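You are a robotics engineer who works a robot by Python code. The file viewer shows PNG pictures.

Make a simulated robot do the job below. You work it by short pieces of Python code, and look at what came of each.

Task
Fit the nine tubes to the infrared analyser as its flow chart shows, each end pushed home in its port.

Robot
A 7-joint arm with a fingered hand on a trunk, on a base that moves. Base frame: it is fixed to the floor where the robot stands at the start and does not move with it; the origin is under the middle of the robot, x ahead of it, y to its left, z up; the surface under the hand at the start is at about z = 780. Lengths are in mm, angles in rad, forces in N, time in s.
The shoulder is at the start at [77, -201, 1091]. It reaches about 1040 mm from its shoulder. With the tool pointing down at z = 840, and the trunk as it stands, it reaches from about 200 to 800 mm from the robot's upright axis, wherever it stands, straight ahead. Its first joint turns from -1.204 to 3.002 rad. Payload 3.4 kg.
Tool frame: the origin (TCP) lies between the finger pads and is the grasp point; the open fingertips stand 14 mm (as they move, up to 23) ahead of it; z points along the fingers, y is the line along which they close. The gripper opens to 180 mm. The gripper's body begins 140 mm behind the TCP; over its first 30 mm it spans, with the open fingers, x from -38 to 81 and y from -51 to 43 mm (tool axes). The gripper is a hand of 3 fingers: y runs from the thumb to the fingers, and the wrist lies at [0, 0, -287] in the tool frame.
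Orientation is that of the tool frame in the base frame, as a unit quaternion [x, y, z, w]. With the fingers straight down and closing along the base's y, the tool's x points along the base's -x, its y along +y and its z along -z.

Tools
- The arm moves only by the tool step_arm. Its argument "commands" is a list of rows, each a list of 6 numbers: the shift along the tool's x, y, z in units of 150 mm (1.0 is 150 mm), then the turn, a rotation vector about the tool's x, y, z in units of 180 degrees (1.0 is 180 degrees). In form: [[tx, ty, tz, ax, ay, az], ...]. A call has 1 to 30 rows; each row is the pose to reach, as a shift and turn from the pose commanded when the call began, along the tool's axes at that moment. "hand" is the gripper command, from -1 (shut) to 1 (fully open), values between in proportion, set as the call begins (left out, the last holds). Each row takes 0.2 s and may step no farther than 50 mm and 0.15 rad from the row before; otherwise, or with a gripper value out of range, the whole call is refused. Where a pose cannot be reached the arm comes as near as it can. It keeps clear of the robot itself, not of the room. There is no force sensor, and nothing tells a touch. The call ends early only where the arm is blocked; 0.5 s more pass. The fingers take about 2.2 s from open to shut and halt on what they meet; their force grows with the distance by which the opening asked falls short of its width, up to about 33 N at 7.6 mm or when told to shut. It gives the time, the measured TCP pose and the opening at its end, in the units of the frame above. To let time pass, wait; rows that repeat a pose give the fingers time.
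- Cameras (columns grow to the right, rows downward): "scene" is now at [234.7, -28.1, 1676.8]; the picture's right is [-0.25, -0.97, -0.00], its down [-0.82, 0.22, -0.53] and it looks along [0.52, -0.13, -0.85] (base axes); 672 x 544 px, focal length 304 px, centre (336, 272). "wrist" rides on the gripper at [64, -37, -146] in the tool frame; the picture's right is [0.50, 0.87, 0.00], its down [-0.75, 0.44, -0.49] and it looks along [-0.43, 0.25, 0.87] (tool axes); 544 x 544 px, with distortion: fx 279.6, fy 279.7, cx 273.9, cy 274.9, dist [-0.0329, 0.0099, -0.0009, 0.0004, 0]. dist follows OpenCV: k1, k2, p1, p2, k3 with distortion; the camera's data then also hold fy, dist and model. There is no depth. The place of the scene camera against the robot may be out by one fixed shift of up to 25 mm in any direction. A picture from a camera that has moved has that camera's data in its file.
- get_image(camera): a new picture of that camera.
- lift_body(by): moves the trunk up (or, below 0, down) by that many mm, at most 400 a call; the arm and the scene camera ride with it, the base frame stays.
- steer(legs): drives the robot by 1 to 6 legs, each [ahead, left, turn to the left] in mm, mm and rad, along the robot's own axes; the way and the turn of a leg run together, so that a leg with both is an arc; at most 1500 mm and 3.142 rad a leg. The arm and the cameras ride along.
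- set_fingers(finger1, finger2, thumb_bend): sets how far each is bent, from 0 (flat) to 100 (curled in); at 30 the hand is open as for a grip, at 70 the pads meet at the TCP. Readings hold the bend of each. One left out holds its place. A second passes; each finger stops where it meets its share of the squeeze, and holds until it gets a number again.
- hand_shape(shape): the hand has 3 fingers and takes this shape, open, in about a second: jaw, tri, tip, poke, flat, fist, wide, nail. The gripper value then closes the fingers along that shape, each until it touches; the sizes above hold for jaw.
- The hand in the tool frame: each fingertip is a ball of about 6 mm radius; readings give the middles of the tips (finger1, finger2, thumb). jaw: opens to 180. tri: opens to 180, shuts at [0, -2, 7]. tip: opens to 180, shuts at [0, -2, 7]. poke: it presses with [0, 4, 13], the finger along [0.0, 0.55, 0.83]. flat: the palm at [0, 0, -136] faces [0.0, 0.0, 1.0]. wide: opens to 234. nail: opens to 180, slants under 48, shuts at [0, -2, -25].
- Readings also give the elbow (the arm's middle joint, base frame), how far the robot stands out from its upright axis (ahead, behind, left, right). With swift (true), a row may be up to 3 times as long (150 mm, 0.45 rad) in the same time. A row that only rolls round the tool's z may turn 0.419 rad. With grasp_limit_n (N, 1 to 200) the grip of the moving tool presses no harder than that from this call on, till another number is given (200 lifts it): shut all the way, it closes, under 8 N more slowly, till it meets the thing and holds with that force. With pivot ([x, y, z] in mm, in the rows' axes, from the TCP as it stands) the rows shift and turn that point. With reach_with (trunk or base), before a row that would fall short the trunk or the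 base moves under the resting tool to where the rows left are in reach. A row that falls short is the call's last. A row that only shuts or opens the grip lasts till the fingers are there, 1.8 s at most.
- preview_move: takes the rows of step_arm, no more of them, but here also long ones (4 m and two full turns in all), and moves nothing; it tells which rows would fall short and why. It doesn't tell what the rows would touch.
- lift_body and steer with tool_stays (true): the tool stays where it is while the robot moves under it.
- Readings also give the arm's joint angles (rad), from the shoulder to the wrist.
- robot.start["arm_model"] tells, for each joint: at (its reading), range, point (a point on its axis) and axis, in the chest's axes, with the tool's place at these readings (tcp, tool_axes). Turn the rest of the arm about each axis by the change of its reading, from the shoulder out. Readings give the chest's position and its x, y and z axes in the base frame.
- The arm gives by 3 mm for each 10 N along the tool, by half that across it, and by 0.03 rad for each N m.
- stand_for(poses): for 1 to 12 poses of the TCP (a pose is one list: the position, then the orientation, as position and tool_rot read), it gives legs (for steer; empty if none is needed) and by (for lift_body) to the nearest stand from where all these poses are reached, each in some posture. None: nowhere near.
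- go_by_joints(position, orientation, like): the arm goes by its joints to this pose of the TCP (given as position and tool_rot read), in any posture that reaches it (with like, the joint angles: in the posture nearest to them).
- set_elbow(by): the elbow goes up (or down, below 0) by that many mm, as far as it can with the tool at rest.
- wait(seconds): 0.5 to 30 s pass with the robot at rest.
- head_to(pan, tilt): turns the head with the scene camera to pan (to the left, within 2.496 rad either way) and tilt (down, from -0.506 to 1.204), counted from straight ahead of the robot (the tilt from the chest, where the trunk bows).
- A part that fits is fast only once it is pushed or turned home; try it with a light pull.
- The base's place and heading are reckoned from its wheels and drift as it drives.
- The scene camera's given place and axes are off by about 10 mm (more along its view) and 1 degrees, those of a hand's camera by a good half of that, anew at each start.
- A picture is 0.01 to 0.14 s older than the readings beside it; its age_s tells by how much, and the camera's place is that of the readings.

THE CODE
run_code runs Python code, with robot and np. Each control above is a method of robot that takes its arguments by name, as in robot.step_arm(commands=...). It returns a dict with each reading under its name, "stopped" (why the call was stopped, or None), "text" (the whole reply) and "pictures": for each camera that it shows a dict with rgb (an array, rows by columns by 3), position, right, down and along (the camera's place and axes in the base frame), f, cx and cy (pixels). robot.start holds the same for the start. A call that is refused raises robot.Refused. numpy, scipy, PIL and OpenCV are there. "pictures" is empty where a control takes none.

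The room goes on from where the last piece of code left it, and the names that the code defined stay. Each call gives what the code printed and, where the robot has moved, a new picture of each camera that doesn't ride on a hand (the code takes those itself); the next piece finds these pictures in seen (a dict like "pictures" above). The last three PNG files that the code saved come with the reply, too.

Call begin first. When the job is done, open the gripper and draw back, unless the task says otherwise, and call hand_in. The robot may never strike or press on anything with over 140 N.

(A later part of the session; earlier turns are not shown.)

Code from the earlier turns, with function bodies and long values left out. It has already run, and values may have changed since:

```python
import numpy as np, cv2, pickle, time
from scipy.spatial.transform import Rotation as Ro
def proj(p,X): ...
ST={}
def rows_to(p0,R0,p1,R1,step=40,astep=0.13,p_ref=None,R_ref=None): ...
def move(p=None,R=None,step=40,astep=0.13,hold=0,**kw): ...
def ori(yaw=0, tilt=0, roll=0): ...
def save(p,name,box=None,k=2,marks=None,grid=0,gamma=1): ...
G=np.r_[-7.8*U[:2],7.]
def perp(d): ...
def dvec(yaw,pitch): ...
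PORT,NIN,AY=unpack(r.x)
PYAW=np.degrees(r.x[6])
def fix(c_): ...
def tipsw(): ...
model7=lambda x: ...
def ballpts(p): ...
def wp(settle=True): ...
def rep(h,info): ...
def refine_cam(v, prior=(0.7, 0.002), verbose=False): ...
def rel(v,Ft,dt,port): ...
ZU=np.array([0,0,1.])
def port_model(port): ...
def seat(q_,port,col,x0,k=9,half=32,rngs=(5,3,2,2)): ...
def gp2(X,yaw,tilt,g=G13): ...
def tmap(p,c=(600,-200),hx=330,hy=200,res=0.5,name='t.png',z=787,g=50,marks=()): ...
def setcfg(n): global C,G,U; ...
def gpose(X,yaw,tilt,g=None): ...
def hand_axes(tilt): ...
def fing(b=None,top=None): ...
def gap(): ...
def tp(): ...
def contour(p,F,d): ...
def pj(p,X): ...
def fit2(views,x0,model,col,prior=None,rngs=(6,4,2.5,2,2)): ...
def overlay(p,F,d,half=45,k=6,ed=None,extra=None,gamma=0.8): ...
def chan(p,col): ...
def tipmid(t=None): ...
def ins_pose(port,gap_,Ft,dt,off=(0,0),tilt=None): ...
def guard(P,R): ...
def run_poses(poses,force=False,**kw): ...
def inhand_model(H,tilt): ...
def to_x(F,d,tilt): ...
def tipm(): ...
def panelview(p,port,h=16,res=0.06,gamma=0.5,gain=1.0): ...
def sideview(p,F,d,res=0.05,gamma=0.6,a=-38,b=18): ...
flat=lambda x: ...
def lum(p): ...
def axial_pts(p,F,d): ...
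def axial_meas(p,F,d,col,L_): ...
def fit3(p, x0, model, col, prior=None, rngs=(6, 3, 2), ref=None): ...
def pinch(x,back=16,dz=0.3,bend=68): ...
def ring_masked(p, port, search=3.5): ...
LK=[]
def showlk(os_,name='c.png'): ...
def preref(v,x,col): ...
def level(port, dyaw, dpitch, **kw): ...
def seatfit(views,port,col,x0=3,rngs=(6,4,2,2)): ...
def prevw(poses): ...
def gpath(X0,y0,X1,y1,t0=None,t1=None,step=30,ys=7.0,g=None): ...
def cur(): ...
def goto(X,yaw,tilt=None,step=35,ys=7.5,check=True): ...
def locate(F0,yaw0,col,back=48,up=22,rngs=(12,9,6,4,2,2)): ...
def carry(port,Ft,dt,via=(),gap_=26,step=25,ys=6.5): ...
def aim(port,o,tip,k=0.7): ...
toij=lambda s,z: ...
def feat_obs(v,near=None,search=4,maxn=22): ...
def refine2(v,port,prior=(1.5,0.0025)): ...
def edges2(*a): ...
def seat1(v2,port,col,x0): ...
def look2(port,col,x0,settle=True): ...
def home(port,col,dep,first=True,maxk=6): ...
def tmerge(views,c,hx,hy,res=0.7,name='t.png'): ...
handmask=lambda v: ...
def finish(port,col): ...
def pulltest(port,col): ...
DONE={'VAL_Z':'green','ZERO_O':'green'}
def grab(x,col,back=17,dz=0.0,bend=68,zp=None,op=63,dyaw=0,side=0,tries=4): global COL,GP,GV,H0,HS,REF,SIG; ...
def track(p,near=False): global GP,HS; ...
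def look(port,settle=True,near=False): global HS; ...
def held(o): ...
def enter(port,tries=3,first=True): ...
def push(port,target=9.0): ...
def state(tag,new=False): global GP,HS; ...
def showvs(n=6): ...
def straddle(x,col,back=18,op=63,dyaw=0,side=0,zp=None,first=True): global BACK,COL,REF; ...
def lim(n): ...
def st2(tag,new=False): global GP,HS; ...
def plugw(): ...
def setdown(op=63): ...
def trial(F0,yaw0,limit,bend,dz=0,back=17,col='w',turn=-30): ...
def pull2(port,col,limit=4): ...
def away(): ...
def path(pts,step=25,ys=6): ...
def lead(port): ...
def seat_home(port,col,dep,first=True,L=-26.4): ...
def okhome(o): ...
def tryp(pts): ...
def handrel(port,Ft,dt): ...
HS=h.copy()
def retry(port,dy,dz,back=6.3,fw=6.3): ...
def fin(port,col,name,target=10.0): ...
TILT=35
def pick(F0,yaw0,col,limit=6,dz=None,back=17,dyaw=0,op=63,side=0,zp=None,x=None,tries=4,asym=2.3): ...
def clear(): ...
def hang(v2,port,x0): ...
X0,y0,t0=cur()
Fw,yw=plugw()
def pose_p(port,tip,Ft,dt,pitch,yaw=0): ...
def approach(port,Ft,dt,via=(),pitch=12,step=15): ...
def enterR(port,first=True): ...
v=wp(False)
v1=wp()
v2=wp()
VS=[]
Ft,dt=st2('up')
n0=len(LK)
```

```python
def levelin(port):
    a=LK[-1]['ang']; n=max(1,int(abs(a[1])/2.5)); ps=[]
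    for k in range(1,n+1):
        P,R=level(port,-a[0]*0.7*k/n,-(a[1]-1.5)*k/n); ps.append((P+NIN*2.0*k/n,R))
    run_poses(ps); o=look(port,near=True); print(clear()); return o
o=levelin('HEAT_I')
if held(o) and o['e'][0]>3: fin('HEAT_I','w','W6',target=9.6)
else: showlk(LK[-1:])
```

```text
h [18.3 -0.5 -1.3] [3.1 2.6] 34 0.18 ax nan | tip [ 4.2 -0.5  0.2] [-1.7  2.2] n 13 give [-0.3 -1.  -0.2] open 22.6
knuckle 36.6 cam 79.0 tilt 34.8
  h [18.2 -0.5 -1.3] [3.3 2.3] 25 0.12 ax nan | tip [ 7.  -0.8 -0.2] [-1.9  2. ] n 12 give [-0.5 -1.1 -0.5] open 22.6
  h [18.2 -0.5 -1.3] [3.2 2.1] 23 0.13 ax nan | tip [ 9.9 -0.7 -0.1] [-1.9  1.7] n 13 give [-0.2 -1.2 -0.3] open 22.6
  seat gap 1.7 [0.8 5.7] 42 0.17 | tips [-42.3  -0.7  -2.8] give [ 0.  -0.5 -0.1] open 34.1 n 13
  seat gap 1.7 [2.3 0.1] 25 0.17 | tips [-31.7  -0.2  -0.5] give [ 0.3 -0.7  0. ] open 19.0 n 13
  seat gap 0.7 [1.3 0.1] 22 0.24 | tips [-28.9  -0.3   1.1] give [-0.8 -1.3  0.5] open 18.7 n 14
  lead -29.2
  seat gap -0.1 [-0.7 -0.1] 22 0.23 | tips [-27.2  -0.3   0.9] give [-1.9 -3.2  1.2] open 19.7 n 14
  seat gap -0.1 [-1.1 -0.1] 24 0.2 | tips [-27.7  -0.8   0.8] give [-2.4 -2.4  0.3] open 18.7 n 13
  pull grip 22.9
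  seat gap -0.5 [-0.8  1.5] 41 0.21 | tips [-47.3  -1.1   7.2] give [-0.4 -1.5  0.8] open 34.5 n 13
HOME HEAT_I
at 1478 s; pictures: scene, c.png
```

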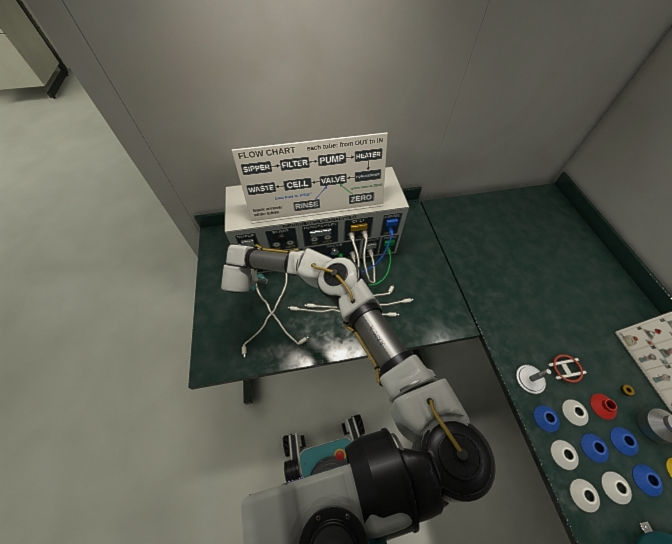

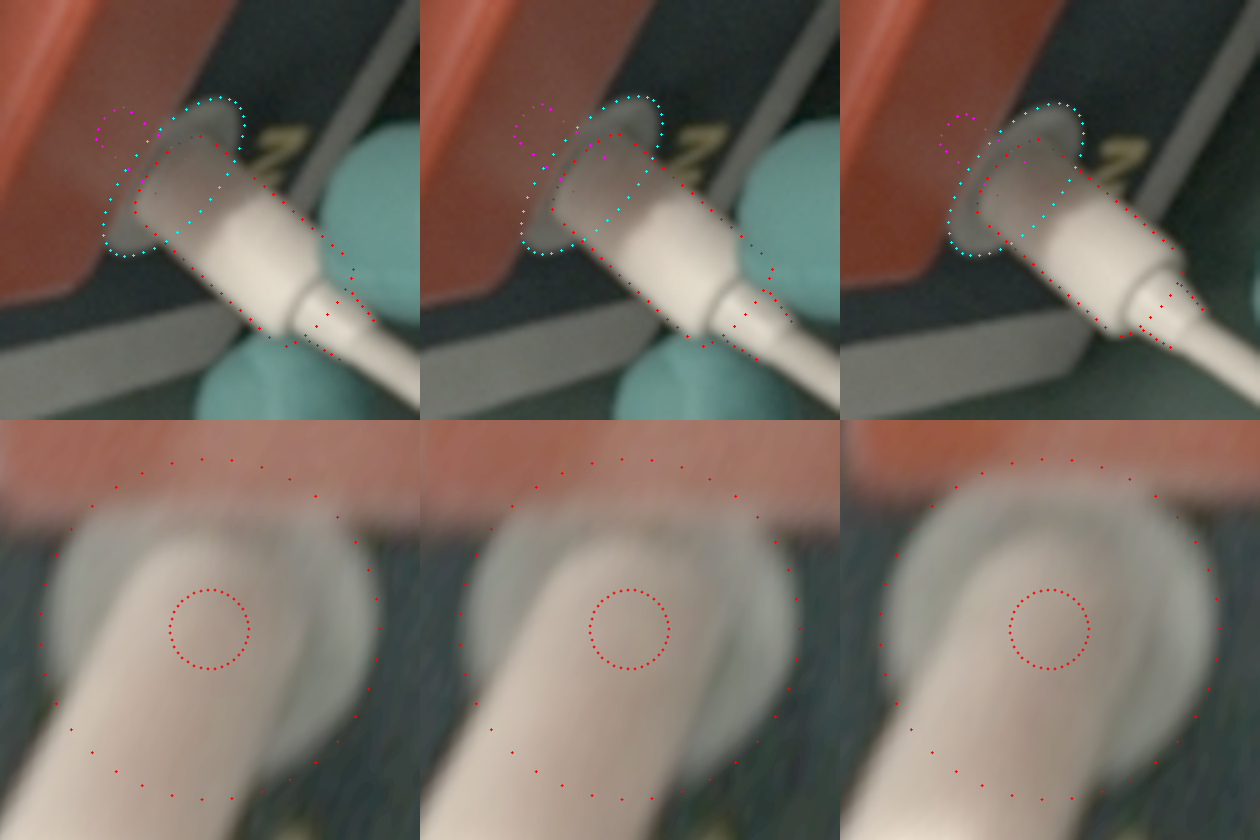

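```python
away(); assert path([[640,50,920,30,35],[585,-25,870,68,35]],step=35,ys=7.5)
VS=[]
Ft,dt=pick([602,11],68,'w',asym=3)
move(ST['cp']+ZU*14,step=5); st2('up')
path([[575,20,835,80],[500,120,850,95],[450,230,835,97],[445,268,800,95]],step=20,ys=6); st2('laid'); setdown()
path([[450,150,950,40,25],[440,-20,1020,-4,20]]); v1=wp(); tmap(v1,(570,-60),380,220,0.6)
```

```text
loc [600.   11.1] 67.3 51 0.12 [[28, 9, 4, 10]]
 pre: z 788.0 lat -2.8 back 16.8 n 44 0.18
shut   h [15.2 -0.2 -0.3] [ 3.6 -0.5] 34 0.14 open 23.3 f1 [  1.7 -11.6  -0.8] f2 [ 1.1 11.7 -1.6] plugz 788.5
up     h [15.2 -0.4 -0.1] [3.8 1.2] 33 0.12 open 23.0 f1 [  0.9 -11.3  -1.8] f2 [ 1.1 11.7 -1.6] plugz 801.8
laid   h [15.2 -0.6 -0.1] [3.5 1.3] 33 0.1 open 23.0 f1 [  0.9 -11.3  -1.8] f2 [ 1.1 11.7 -1.6] plugz 800.1
at 1507 s; pictures: scene, t.png
```

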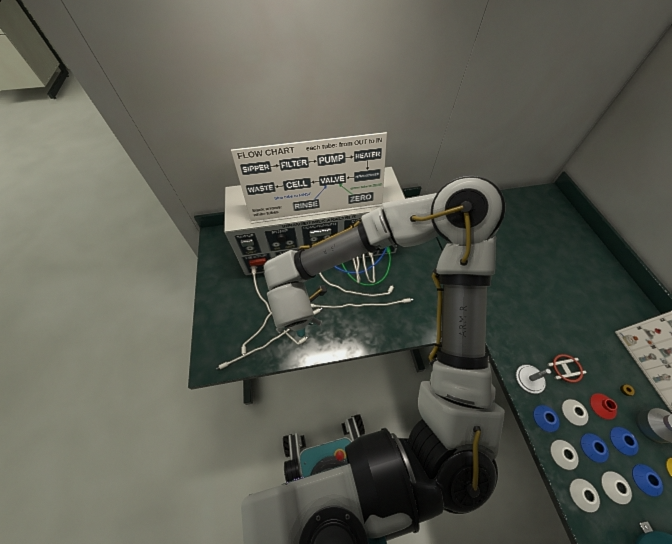

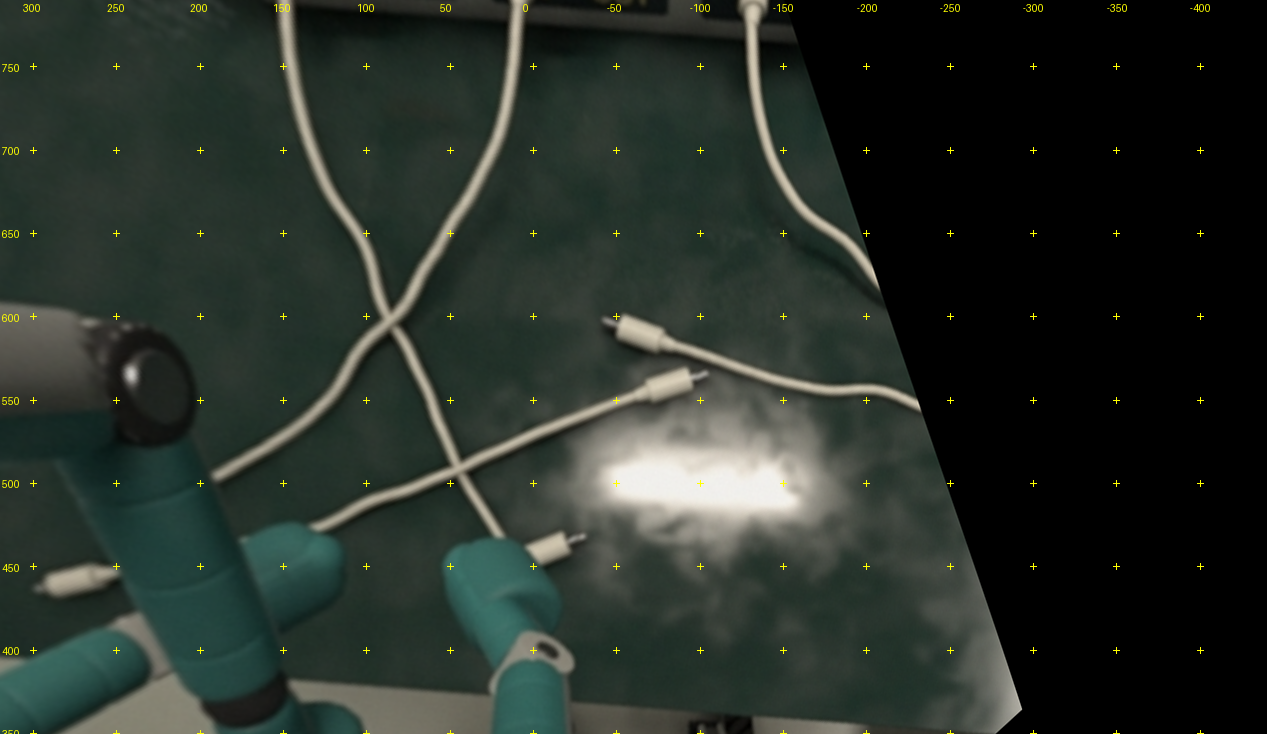

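```python
assert path([[500,-30,930,-50,35],[548,-50,870,-72,35]],step=35,ys=7.5)
VS=[]
Ft,dt=pick([563,-94],-72,'w',back=17,op=64,side=-1.5)
move(ST['cp']+ZU*10,step=4); Ft,dt=st2('up')
assert VS[-1][3]['n']>20 and HS[2]>-4
X0,y0,_=cur(); path([list(X0+[5,3,25])+[y0+3,45],[620,-30,845,-48,50],[685,35,845,-25,50]],step=15,ys=5); Ft,dt=st2('mid')
n0=len(LK)
if VS[-1][3]['n']>20 and HS[2]>-4:
    X0,y0,t0=cur(); P,R=pose_p('HEAT_O',-12,Ft,dt,12,yaw=-4); Xe=P+R@G
    path([list(Xe-NIN*16)+[PYAW-4-np.degrees(HS[3]),TILT+12-np.degrees(HS[4])]],step=12,ys=5); move(P+AY*1.2,R,step=7)
    ok=enterR('HEAT_O'); print(ok); showlk(LK[n0:][-4:])
```

```text
loc [563.1 -92.6] -71.3 50 0.08 [[28, 8, 4, 10]]
 pre: z 789.5 lat 0.0 back 21.1 n 40 0.21
shut   h [20.4 -0.6 -1.1] [-0.3  0.3] 33 0.06 open 22.0 f1 [ 1.2 -7.8 -0.6] f2 [ 1.  14.2 -1.8] plugz 786.8
poor grip [68.0, 66.0, 100.0]
loc [565.6 -92.4] -69.8 50 0.15 [[28, 8, 4, 10]]
 pre: z 789.8 lat 0.4 back 21.0 n 44 0.18
shut   h [20.2 -0.4 -0.4] [-0.3 -0.1] 34 0.11 open 22.3 f1 [  2.7 -11.2  -0.4] f2 [ 1.1 11.  -1.4] plugz 788.7
up     h [20.  -0.5 -0.4] [-1.9  2.7] 32 0.4 open 22.3 f1 [  2.7 -11.2  -0.4] f2 [ 1.1 11.  -1.4] plugz 797.1
mid    h [19.9 -0.2 -0.8] [-0.6  0.1] 33 0.16 open 22.3 f1 [  2.7 -11.2  -0.4] f2 [ 1.1 11.  -1.4] plugz 845.5
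  h [19.9 -0.4 -1. ] [-0.7 -0.2] 33 0.23 ax 0.1 | tip [-13.2   0.1   0.4] [ 3.9 11.5] n 21 give [-1.2 -1.3  0.7] open 22.3
  h [19.8 -0.3 -1.1] [-0.1 -1.2] 33 0.17 ax 0.4 | tip [-7.3 -1.2 -0.6] [ 3.3 10.5] n 19 give [-0.6 -2.1  0.8] open 22.3
  h [19.9 -0.3 -1. ] [-0.3  1.7] 34 0.21 ax 2.3 | tip [ 2.4 -0.3  1.1] [ 3.5 13.3] n 20 give [-1.  -2.5  0.4] open 22.3
knuckle 56.5 cam 114.7 tilt 46.9
True
at 1544 s; pictures: scene, c.png
```

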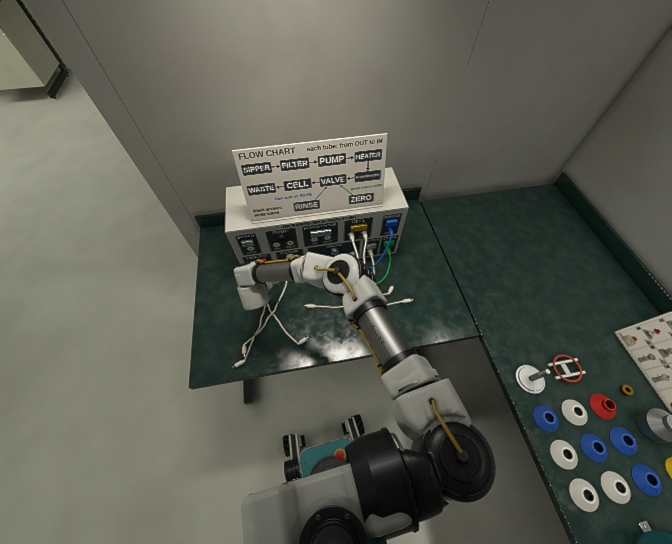

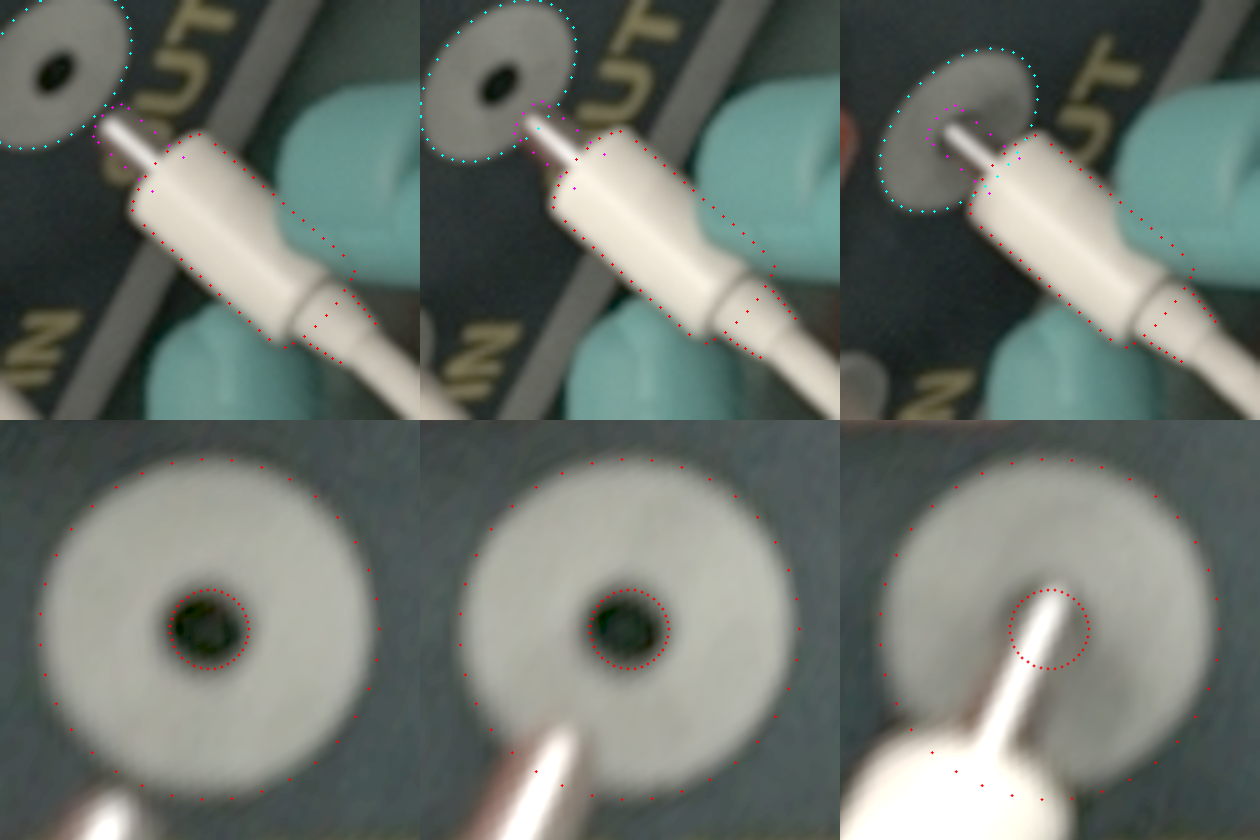

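```python
o=levelin('HEAT_O')
if held(o) and o['e'][0]>3: fin('HEAT_O','w','W5',target=9.6)
else: showlk(LK[-1:])
if 'HEAT_O' in DONE:
    away(); path([[600,100,950,-4,25],[450,130,1020,-4,20]]); v2=wp(); path([[430,-60,1020,-4,20]]); v1=wp(); tmap(v1,(570,-120),380,220,0.6); tmap(v2,(580,130),250,220,0.55,name='t2.png')
```

```text
h [19.8 -0.4 -1.1] [0.3 3.1] 34 0.24 ax nan | tip [ 4.7 -0.1  1.2] [0.7 3.1] n 22 give [-0.7 -1.9  0.5] open 22.3
knuckle 38.1 cam 80.2 tilt 35.1
  h [19.8 -0.4 -1. ] [0.4 3.8] 25 0.21 ax nan | tip [ 7.3 -0.2  1.5] [0.6 3.8] n 22 give [-1.  -2.   0.3] open 22.3
  h [20.7 -1.4  0.4] [0.6 3.7] 28 0.21 ax nan | tip [9.2 0.2 2.3] [0.4 3.7] n 22 give [-0.6 -1.   0.6] open 20.9
  seat gap 2.2 [-1.8  4.4] 42 0.14 | tips [-42.6  -1.7  -1.2] give [-0.7 -1.8  1. ] open 34.1 n 22
  seat gap 3.0 [ 0.3 -0. ] 23 0.23 | tips [-32.5  -0.8  -0. ] give [-0.2 -1.9  0.8] open 18.8 n 22
  seat gap 0.9 [1.4 0.1] 22 0.25 | tips [-30.2   1.4   2.5] give [-0.1 -1.1  1.3] open 19.8 n 22
  seat gap 0.9 [ 0.4 -0.1] 24 0.24 | tips [-29.6  -1.5  -0.6] give [-1.4 -1.4  0.9] open 18.9 n 22
  lead -28.5
  seat gap 0.3 [-0.1 -0. ] 22 0.18 | tips [-29.   -1.1  -0.5] give [-2.  -2.6  1.6] open 20.1 n 22
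  pull grip 23.9
  seat gap -0.4 [-0.7  1.2] 42 0.16 | tips [-46.6  -1.7   7.4] give [-0.3 -2.   1. ] open 33.9 n 22
HOME HEAT_O
at 1576 s; pictures: scene, c.png, t.png, t2.png
```

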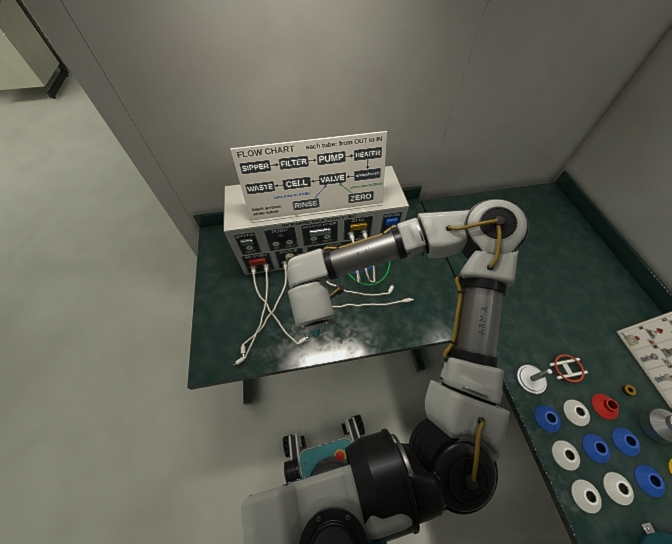

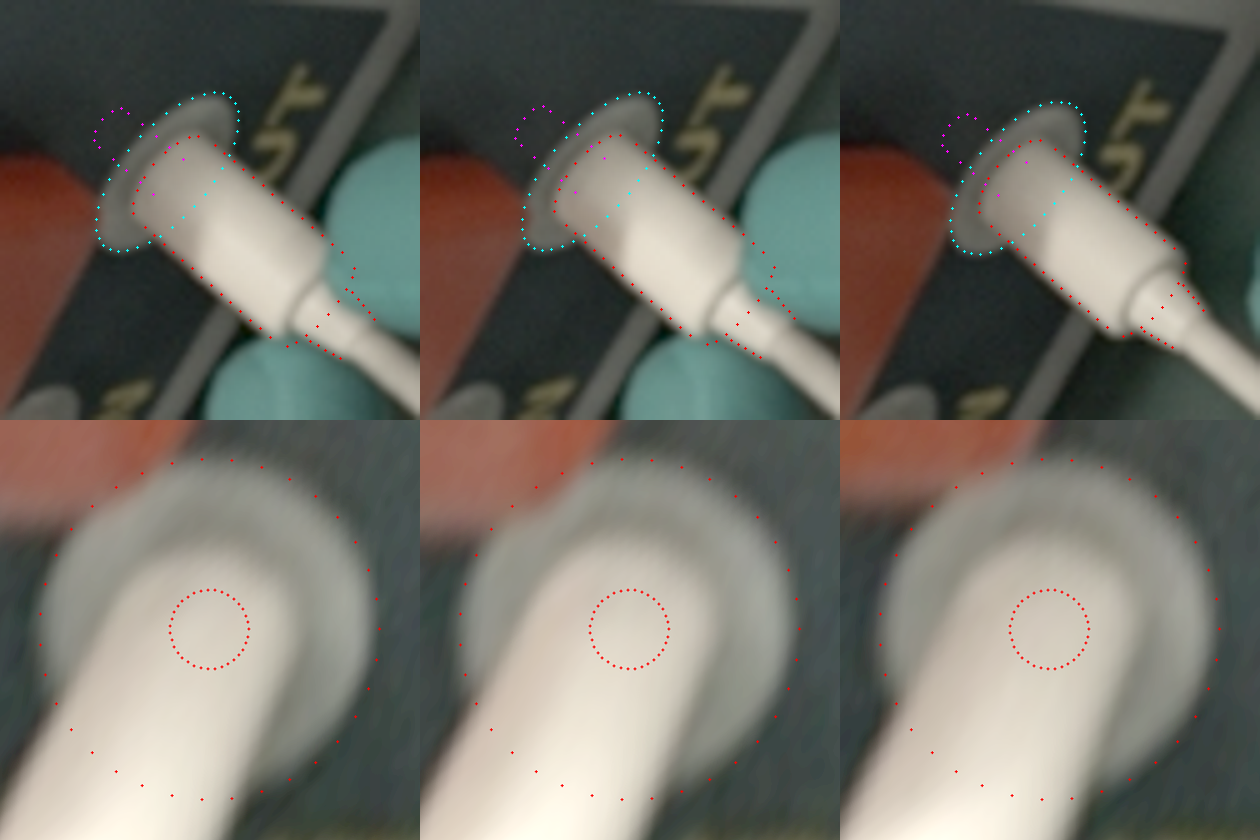

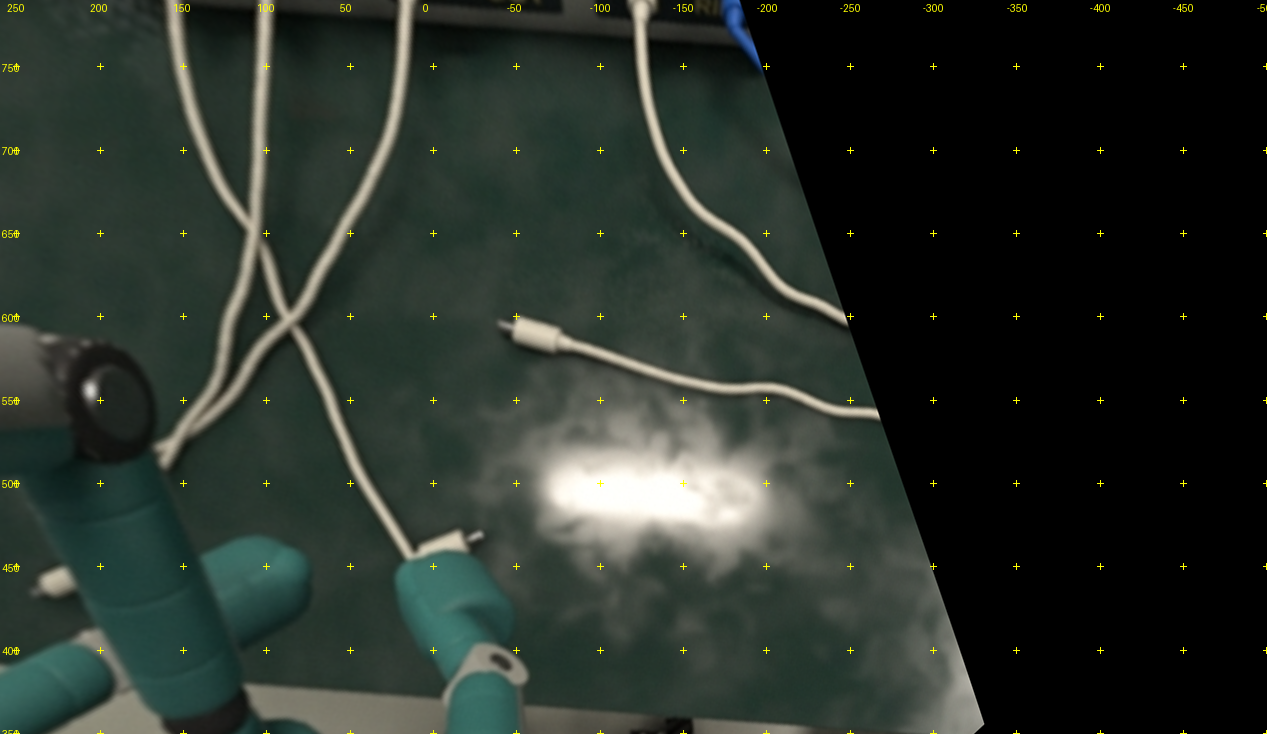

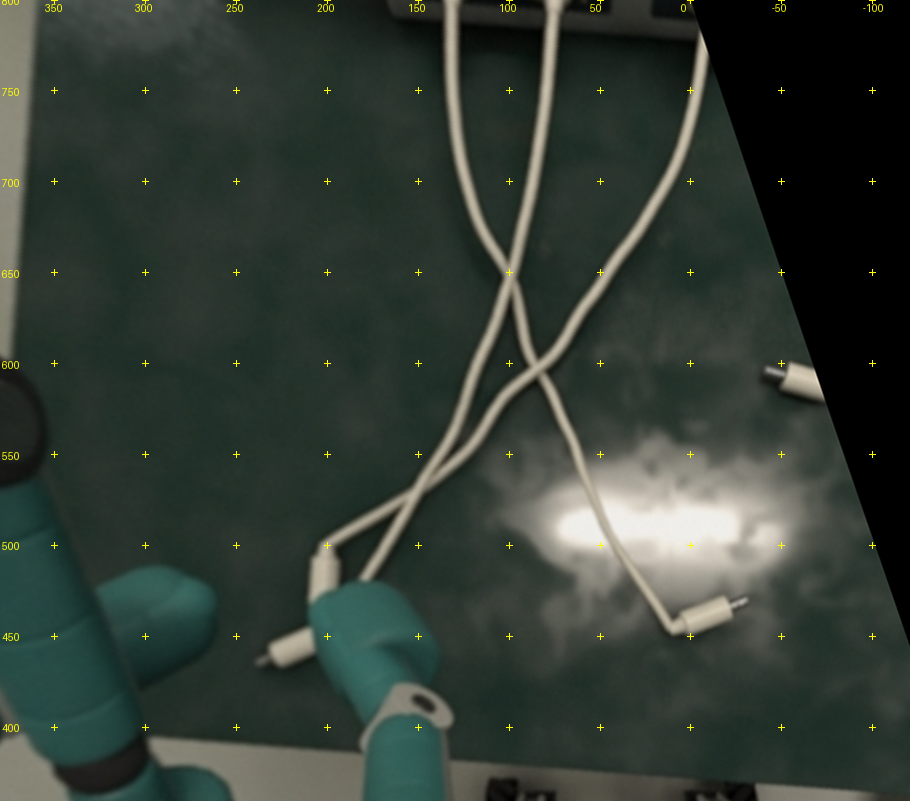

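```python
assert path([[530,-80,930,50,35],[582,-90,870,77,35]],step=35,ys=7.5)
VS=[]
Ft,dt=pick([593,-48],77,'w',asym=3)
move(ST['cp']+ZU*14,step=5); st2('up')
path([[565,-50,835,85],[490,30,850,100],[440,105,830,102],[435,122,800,100]],step=20,ys=6); st2('laid'); setdown()
path([[440,20,950,40,25],[430,-130,1020,-4,20]]); v1=wp(); tmap(v1,(570,-120),380,220,0.6)
```

```text
loc [593.4 -52.4] 74.2 45 0.12 [[28, 9, 2, 6]]
 pre: z 789.6 lat -1.3 back 17.0 n 44 0.14
shut   h [14.8 -0.2  0.1] [ 2.1 -1.3] 32 0.07 open 23.0 f1 [  2.4 -14.2  -1.3] f2 [1.4 8.7 0.3] plugz 789.2
up     h [15.2 -0.5 -0.2] [-7.2 -0.6] 33 0.08 open 23.5 f1 [  0.5 -17.   -3.1] f2 [3.1 5.7 2.2] plugz 801.7
laid   h [15.6 -0.8 -0.4] [-8.7  2.4] 34 0.12 open 22.8 f1 [ -0.2 -16.3  -3. ] f2 [3.1 5.7 2.2] plugz 799.7
at 1604 s; pictures: scene, t.png
```

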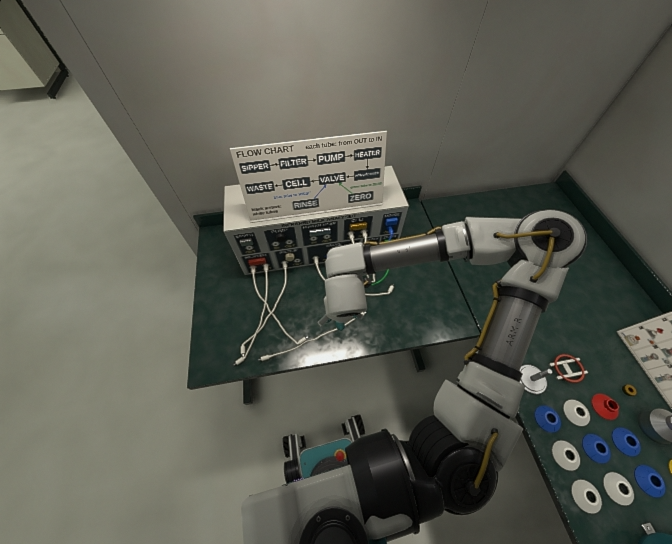

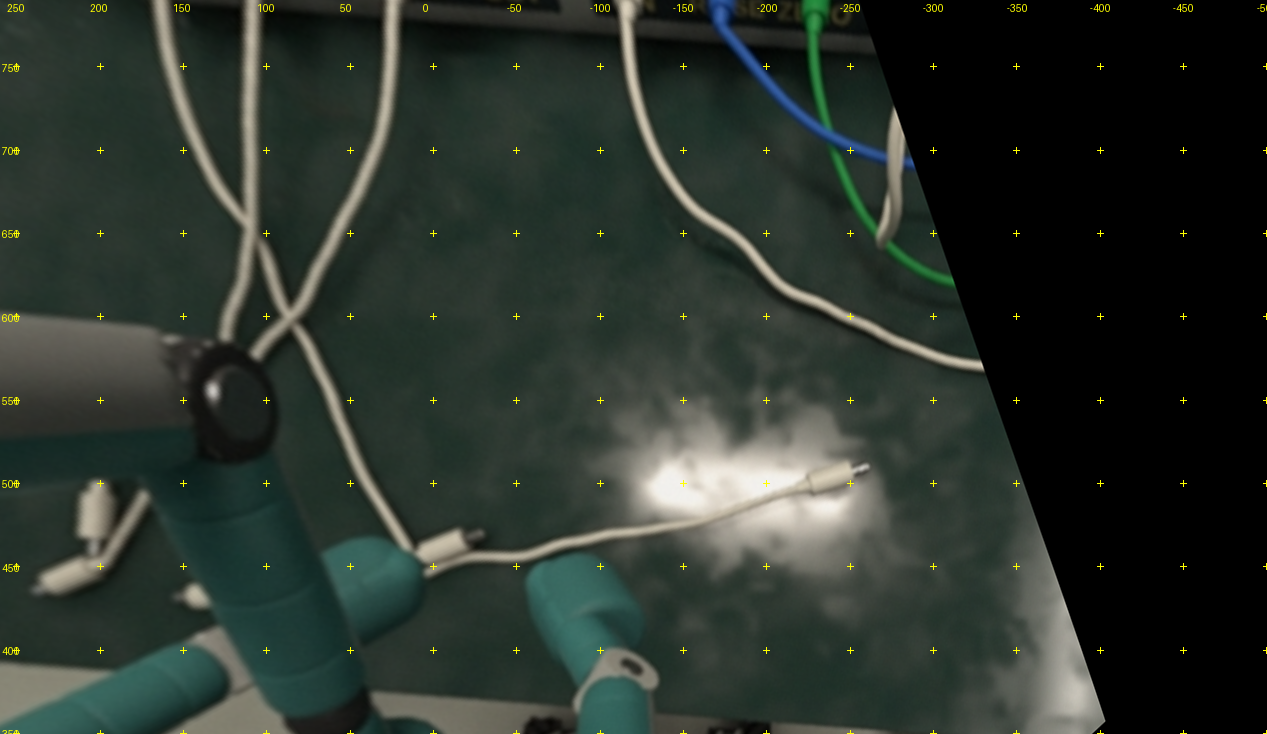

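```python
assert path([[470,-170,930,-50,35],[492,-205,870,-73,35]],step=35,ys=7.5)
VS=[]
Ft,dt=pick([507,-250],-73,'w',back=16)
move(ST['cp']+ZU*10,step=4); Ft,dt=st2('up')
assert VS[-1][3]['n']>20 and HS[2]>-4
X0,y0,_=cur(); assert path([list(X0+[0,3,35])+[y0,48],[500,-210,915,-75,63],[595,-165,915,-58,63],[665,-100,890,-36,58]],step=18,ys=5); Ft,dt=st2('mid')
n0=len(LK)
if VS[-1][3]['n']>20 and HS[2]>-4:
    X0,y0,t0=cur(); P,R=pose_p('FILT_O',-12,Ft,dt,12,yaw=-4); Xe=P+R@G
    path([list(Xe-NIN*16)+[PYAW-4-np.degrees(HS[3]),TILT+12-np.degrees(HS[4])]],step=12,ys=5); move(P+AY*1.2,R,step=7)
    ok=enterR('FILT_O'); print(ok); showlk(LK[n0:][-4:])
```

```text
loc [ 506.  -249.5] -72.0 50 0.13 [[28, 8, 4, 10]]
 pre: z 788.4 lat -1.0 back 19.3 n 42 0.19
shut   h [18.8 -0.1  0.6] [-22.5  38.5] 31 0.14 open 22.9 f1 [  2.4 -13.9  -1.9] f2 [3.1 8.8 0.7] plugz 789.4
poor grip [66.0, 68.0, 100.0]
loc [ 504.9 -252.6] -72.4 51 0.12 [[28, 9, 4, 10]]
 pre: z 788.3 lat -0.7 back 19.3 n 42 0.14
shut   h [18.2 -0.5 -0.5] [-19.6  38.2] 31 0.19 open 22.6 f1 [  1.9 -12.4  -0.8] f2 [ 1.9 10.2 -2. ] plugz 787.1
poor grip [66.0, 67.0, 100.0]
loc [ 503.4 -253.5] -72.0 51 0.11 [[28, 9, 4, 10]]
 pre: z 788.5 lat 0.0 back 19.2 n 45 0.19
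shut   h [17.4 -0.   0.3] [ 0.4 -0. ] 33 0.13 open 22.3 f1 [  2.4 -11.7  -1.6] f2 [ 2.4 10.6 -1.1] plugz 787.9
up     h [17.2 -0.   0.4] [0.5 0.7] 32 0.14 open 22.3 f1 [  2.4 -11.7  -1.6] f2 [ 2.4 10.6 -1.1] plugz 798.0
mid    h [18.2  0.1  0.6] [2.5 2.3] 31 0.28 open 22.6 f1 [  2.4 -11.7  -1.6] f2 [ 0.6 10.8 -1.4] plugz 891.3
  h [18.2 -0.2  0.2] [1.8 1.4] 32 0.18 ax 0.3 | tip [-12.7  -0.4   0.3] [ 4.7 10.9] n 23 give [-0.8 -2.3  1.2] open 22.6
  h [18.1 -0.2  0.1] [2.3 1.1] 32 0.19 ax 0.5 | tip [-8.2 -0.2 -0.1] [ 4.1 10.7] n 22 give [-1.  -2.2  1.2] open 22.6
  h [18.3 -0.2  0.2] [2.  4.5] 33 0.15 ax 3.7 | tip [2.8 0.4 2. ] [ 4.4 14. ] n 22 give [-0.9 -1.9  1.6] open 22.6
knuckle 50.7 cam 110.3 tilt 44.7
True
at 1652 s; pictures: scene, c.png
```

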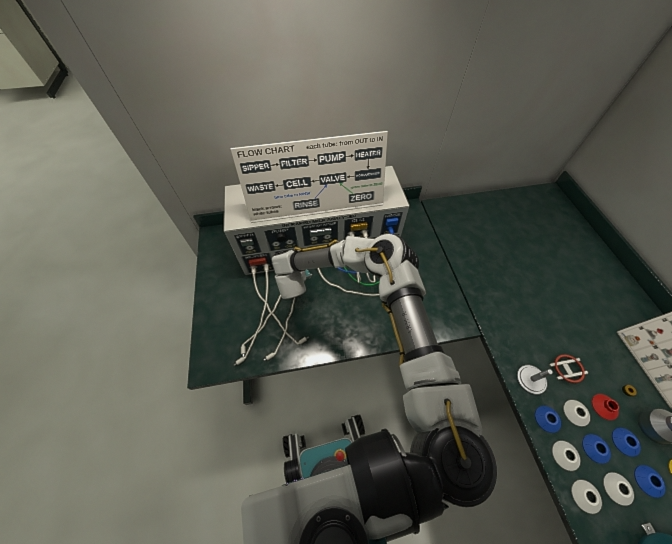

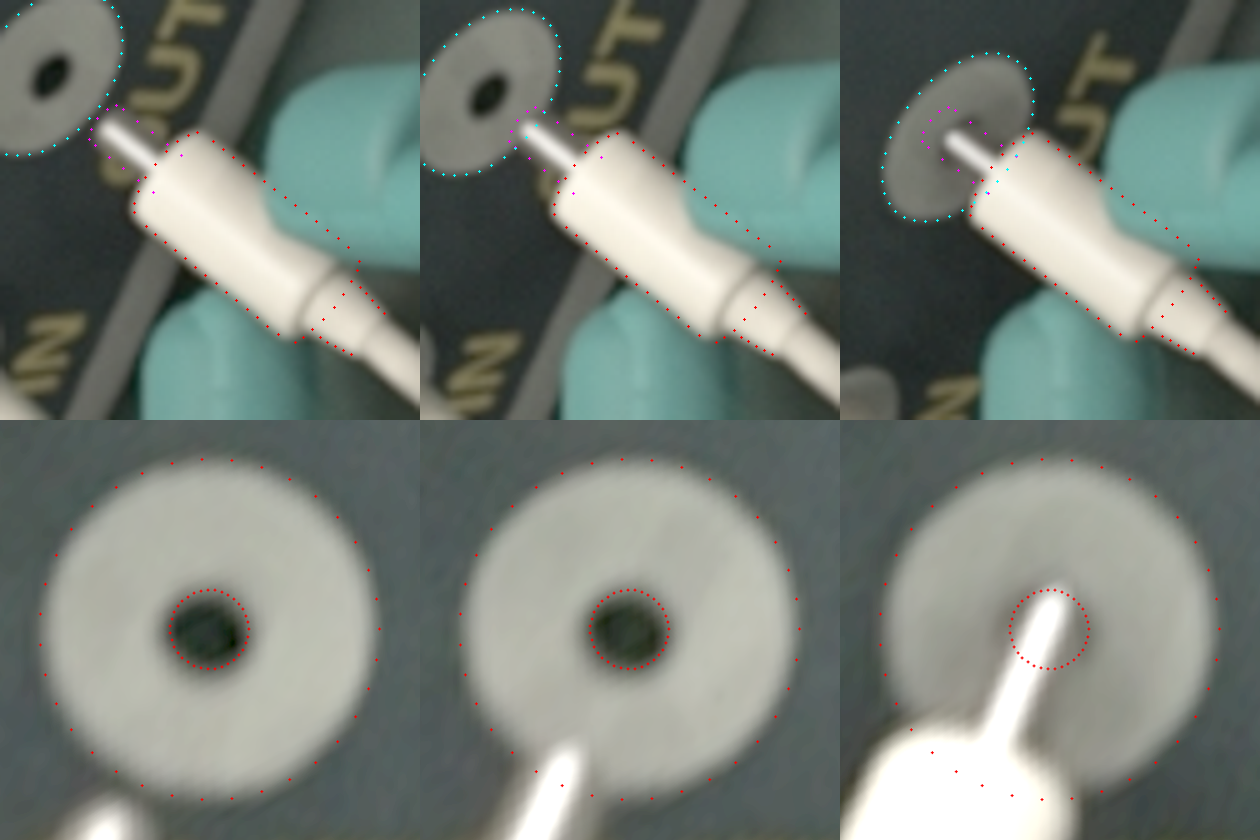

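```python
LK[-1]['ang'][1]=11.5; o=levelin('FILT_O')
if held(o) and o['e'][0]>3: fin('FILT_O','w','W3',target=9.6)
else: showlk(LK[-1:])
if 'FILT_O' in DONE:
    away(); path([[600,20,950,-4,25],[430,100,1020,-4,20]]); v2=wp(); path([[430,230,1000,-4,20]]); v1=wp(); tmap(v1,(570,130),250,220,0.55); tmap(v2,(570,60),250,220,0.55,name='t2.png')
```

```text
h [18.3 -0.3  0.1] [2.2 6.1] 32 0.23 ax -1.2 | tip [4.4 0.1 1.8] [1.1 5.7] n 22 give [-1.3 -2.   1.3] open 22.6
knuckle 35.1 cam 79.9 tilt 34.7
  h [17.8 -0.3  0.1] [2.6 6.1] 25 0.24 ax nan | tip [7.4 0.  1.6] [-0.   3.6] n 22 give [-1.  -1.8  1.3] open 22.6
  h [17.9 -0.5 -0.1] [2.5 5.8] 25 0.18 ax nan | tip [10.   0.3  2.1] [0.1 3.3] n 22 give [-0.7 -1.8  2.2] open 22.6
  seat gap 1.5 [-1.4  4.1] 42 0.15 | tips [-43.2  -1.7  -1.3] give [-1.  -1.7  1.3] open 33.7 n 22
  seat gap 2.5 [-0.7 -0.1] 23 0.26 | tips [-32.1  -1.4   0.5] give [-0.6 -2.2  1.8] open 18.6 n 22
  seat gap 1.2 [1.4 0.1] 22 0.18 | tips [-30.6   0.    0.3] give [-1.3 -2.3  2.1] open 19.5 n 22
  seat gap 1.2 [1.3 0.1] 19 0.16 | tips [-29.1  -2.3   4.6] give [-1.2 -2.4  3. ] open 19.4 n 22
  lead -27.4
  pull grip 24.4
  seat gap -0.2 [-0.6  1.2] 42 0.17 | tips [-46.6  -1.7   8. ] give [-0.5 -1.9  1.7] open 35.1 n 22
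HOME FILT_O
at 1684 s; pictures: scene, c.png, t.png, t2.png
```

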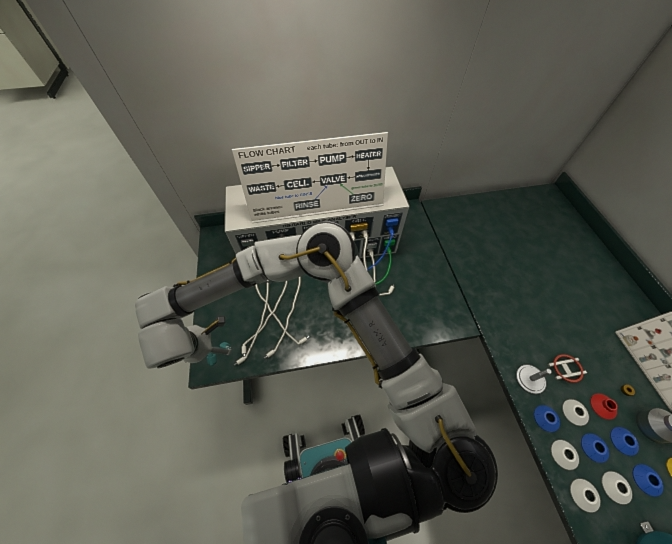

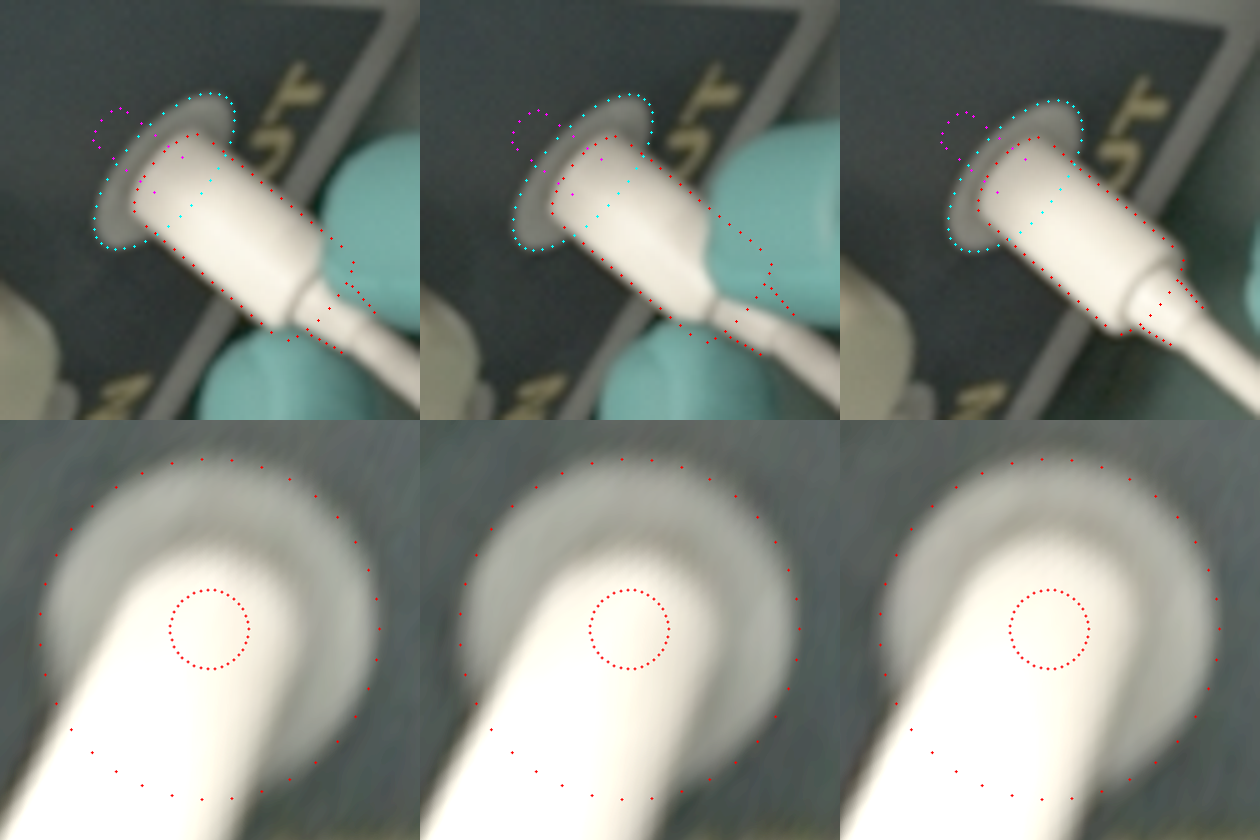

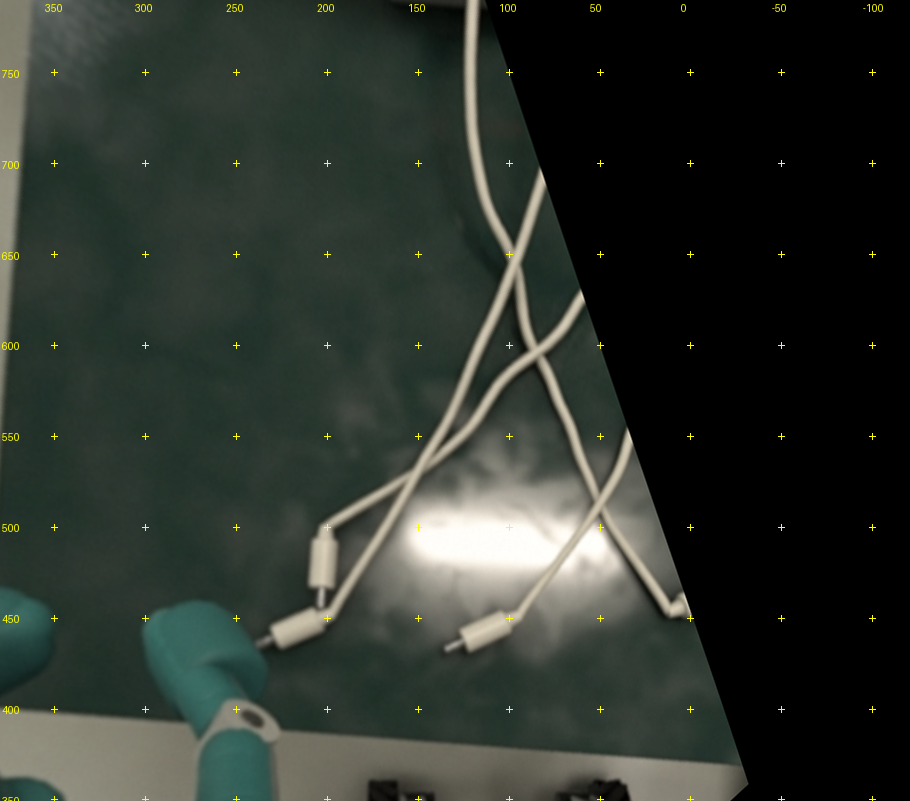

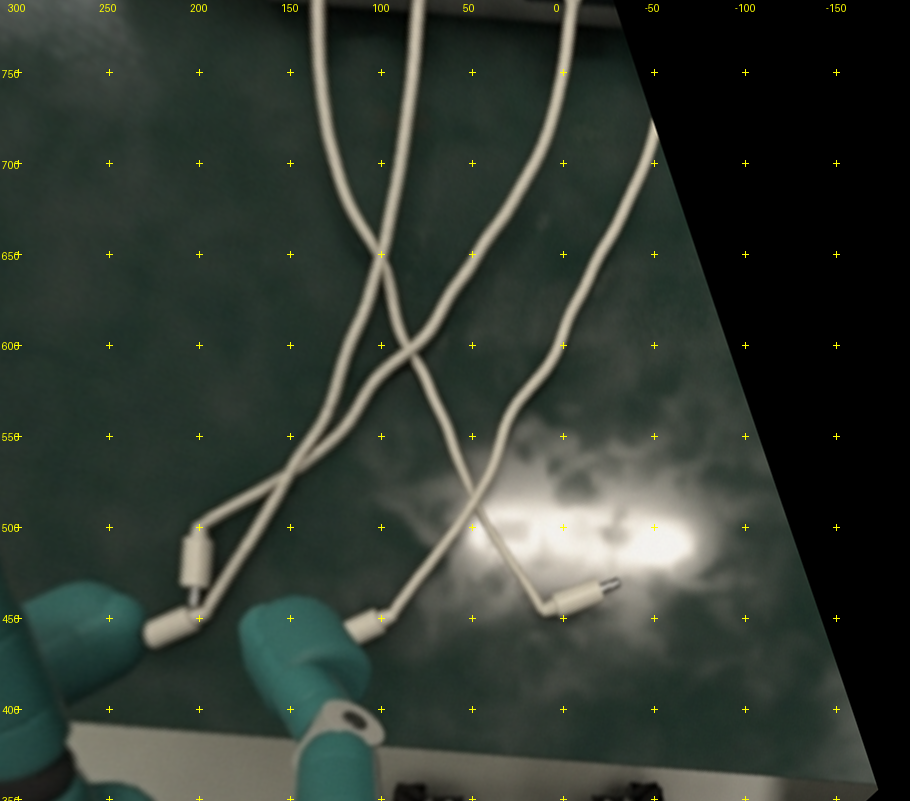

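```python
assert path([[460,200,950,60,30],[457,185,870,113,35]],step=35,ys=7.5)
VS=[]; fing(64)
x,v,info=locate([438,229],113,'w'); overlay(v,*flat(x),half=70,k=4).save('loc.png'); assert info['n']>=38 and info['med']<0.4
Ft,dt=pick(None,None,'w',x=x,back=17,op=64)
move(ST['cp']+ZU*14,step=5); Ft,dt=st2('up')
assert VS[-1][3]['n']>20 and HS[2]>-4
assert path([[480,222,830,97],[570,222,868,52]],step=20,ys=5); Ft,dt=st2('mid')
assert path([[650,175,935,16],[672,60,985,0],[672,-60,972,-4]],step=20,ys=5); Ft,dt=st2('mid2')
showvs(3); save(wp(False),'w.png',k=1.4)
```

```text
loc [440.9 226.4] 113.1 46 0.05 [[28, 9, 2, 7]]
 pre: z 790.2 lat 1.4 back 17.4 n 46 0.24
shut   h [14.9 -0.2 -0.2] [-5.5  1.7] 34 0.08 open 21.1 f1 [  1.7 -11.   -0.8] f2 [ 2.  10.1 -0.2] plugz 789.0
up     h [14.9 -0.3 -0.5] [-4.9  2.7] 35 0.1 open 21.1 f1 [  1.7 -11.   -0.8] f2 [ 2.  10.1 -0.2] plugz 801.5
mid    h [14.9  0.  -1. ] [-5.   0.5] 31 0.15 open 21.1 f1 [  1.7 -11.   -0.8] f2 [ 2.  10.1 -0.2] plugz 867.8
mid2   h [14.6 -0.2 -1.1] [-2.9 -0.6] 29 0.14 open 21.1 f1 [  1.7 -11.   -0.8] f2 [ 2.  10.1 -0.2] plugz 971.9
at 1709 s; pictures: scene, loc.png, c.png, w.png
```

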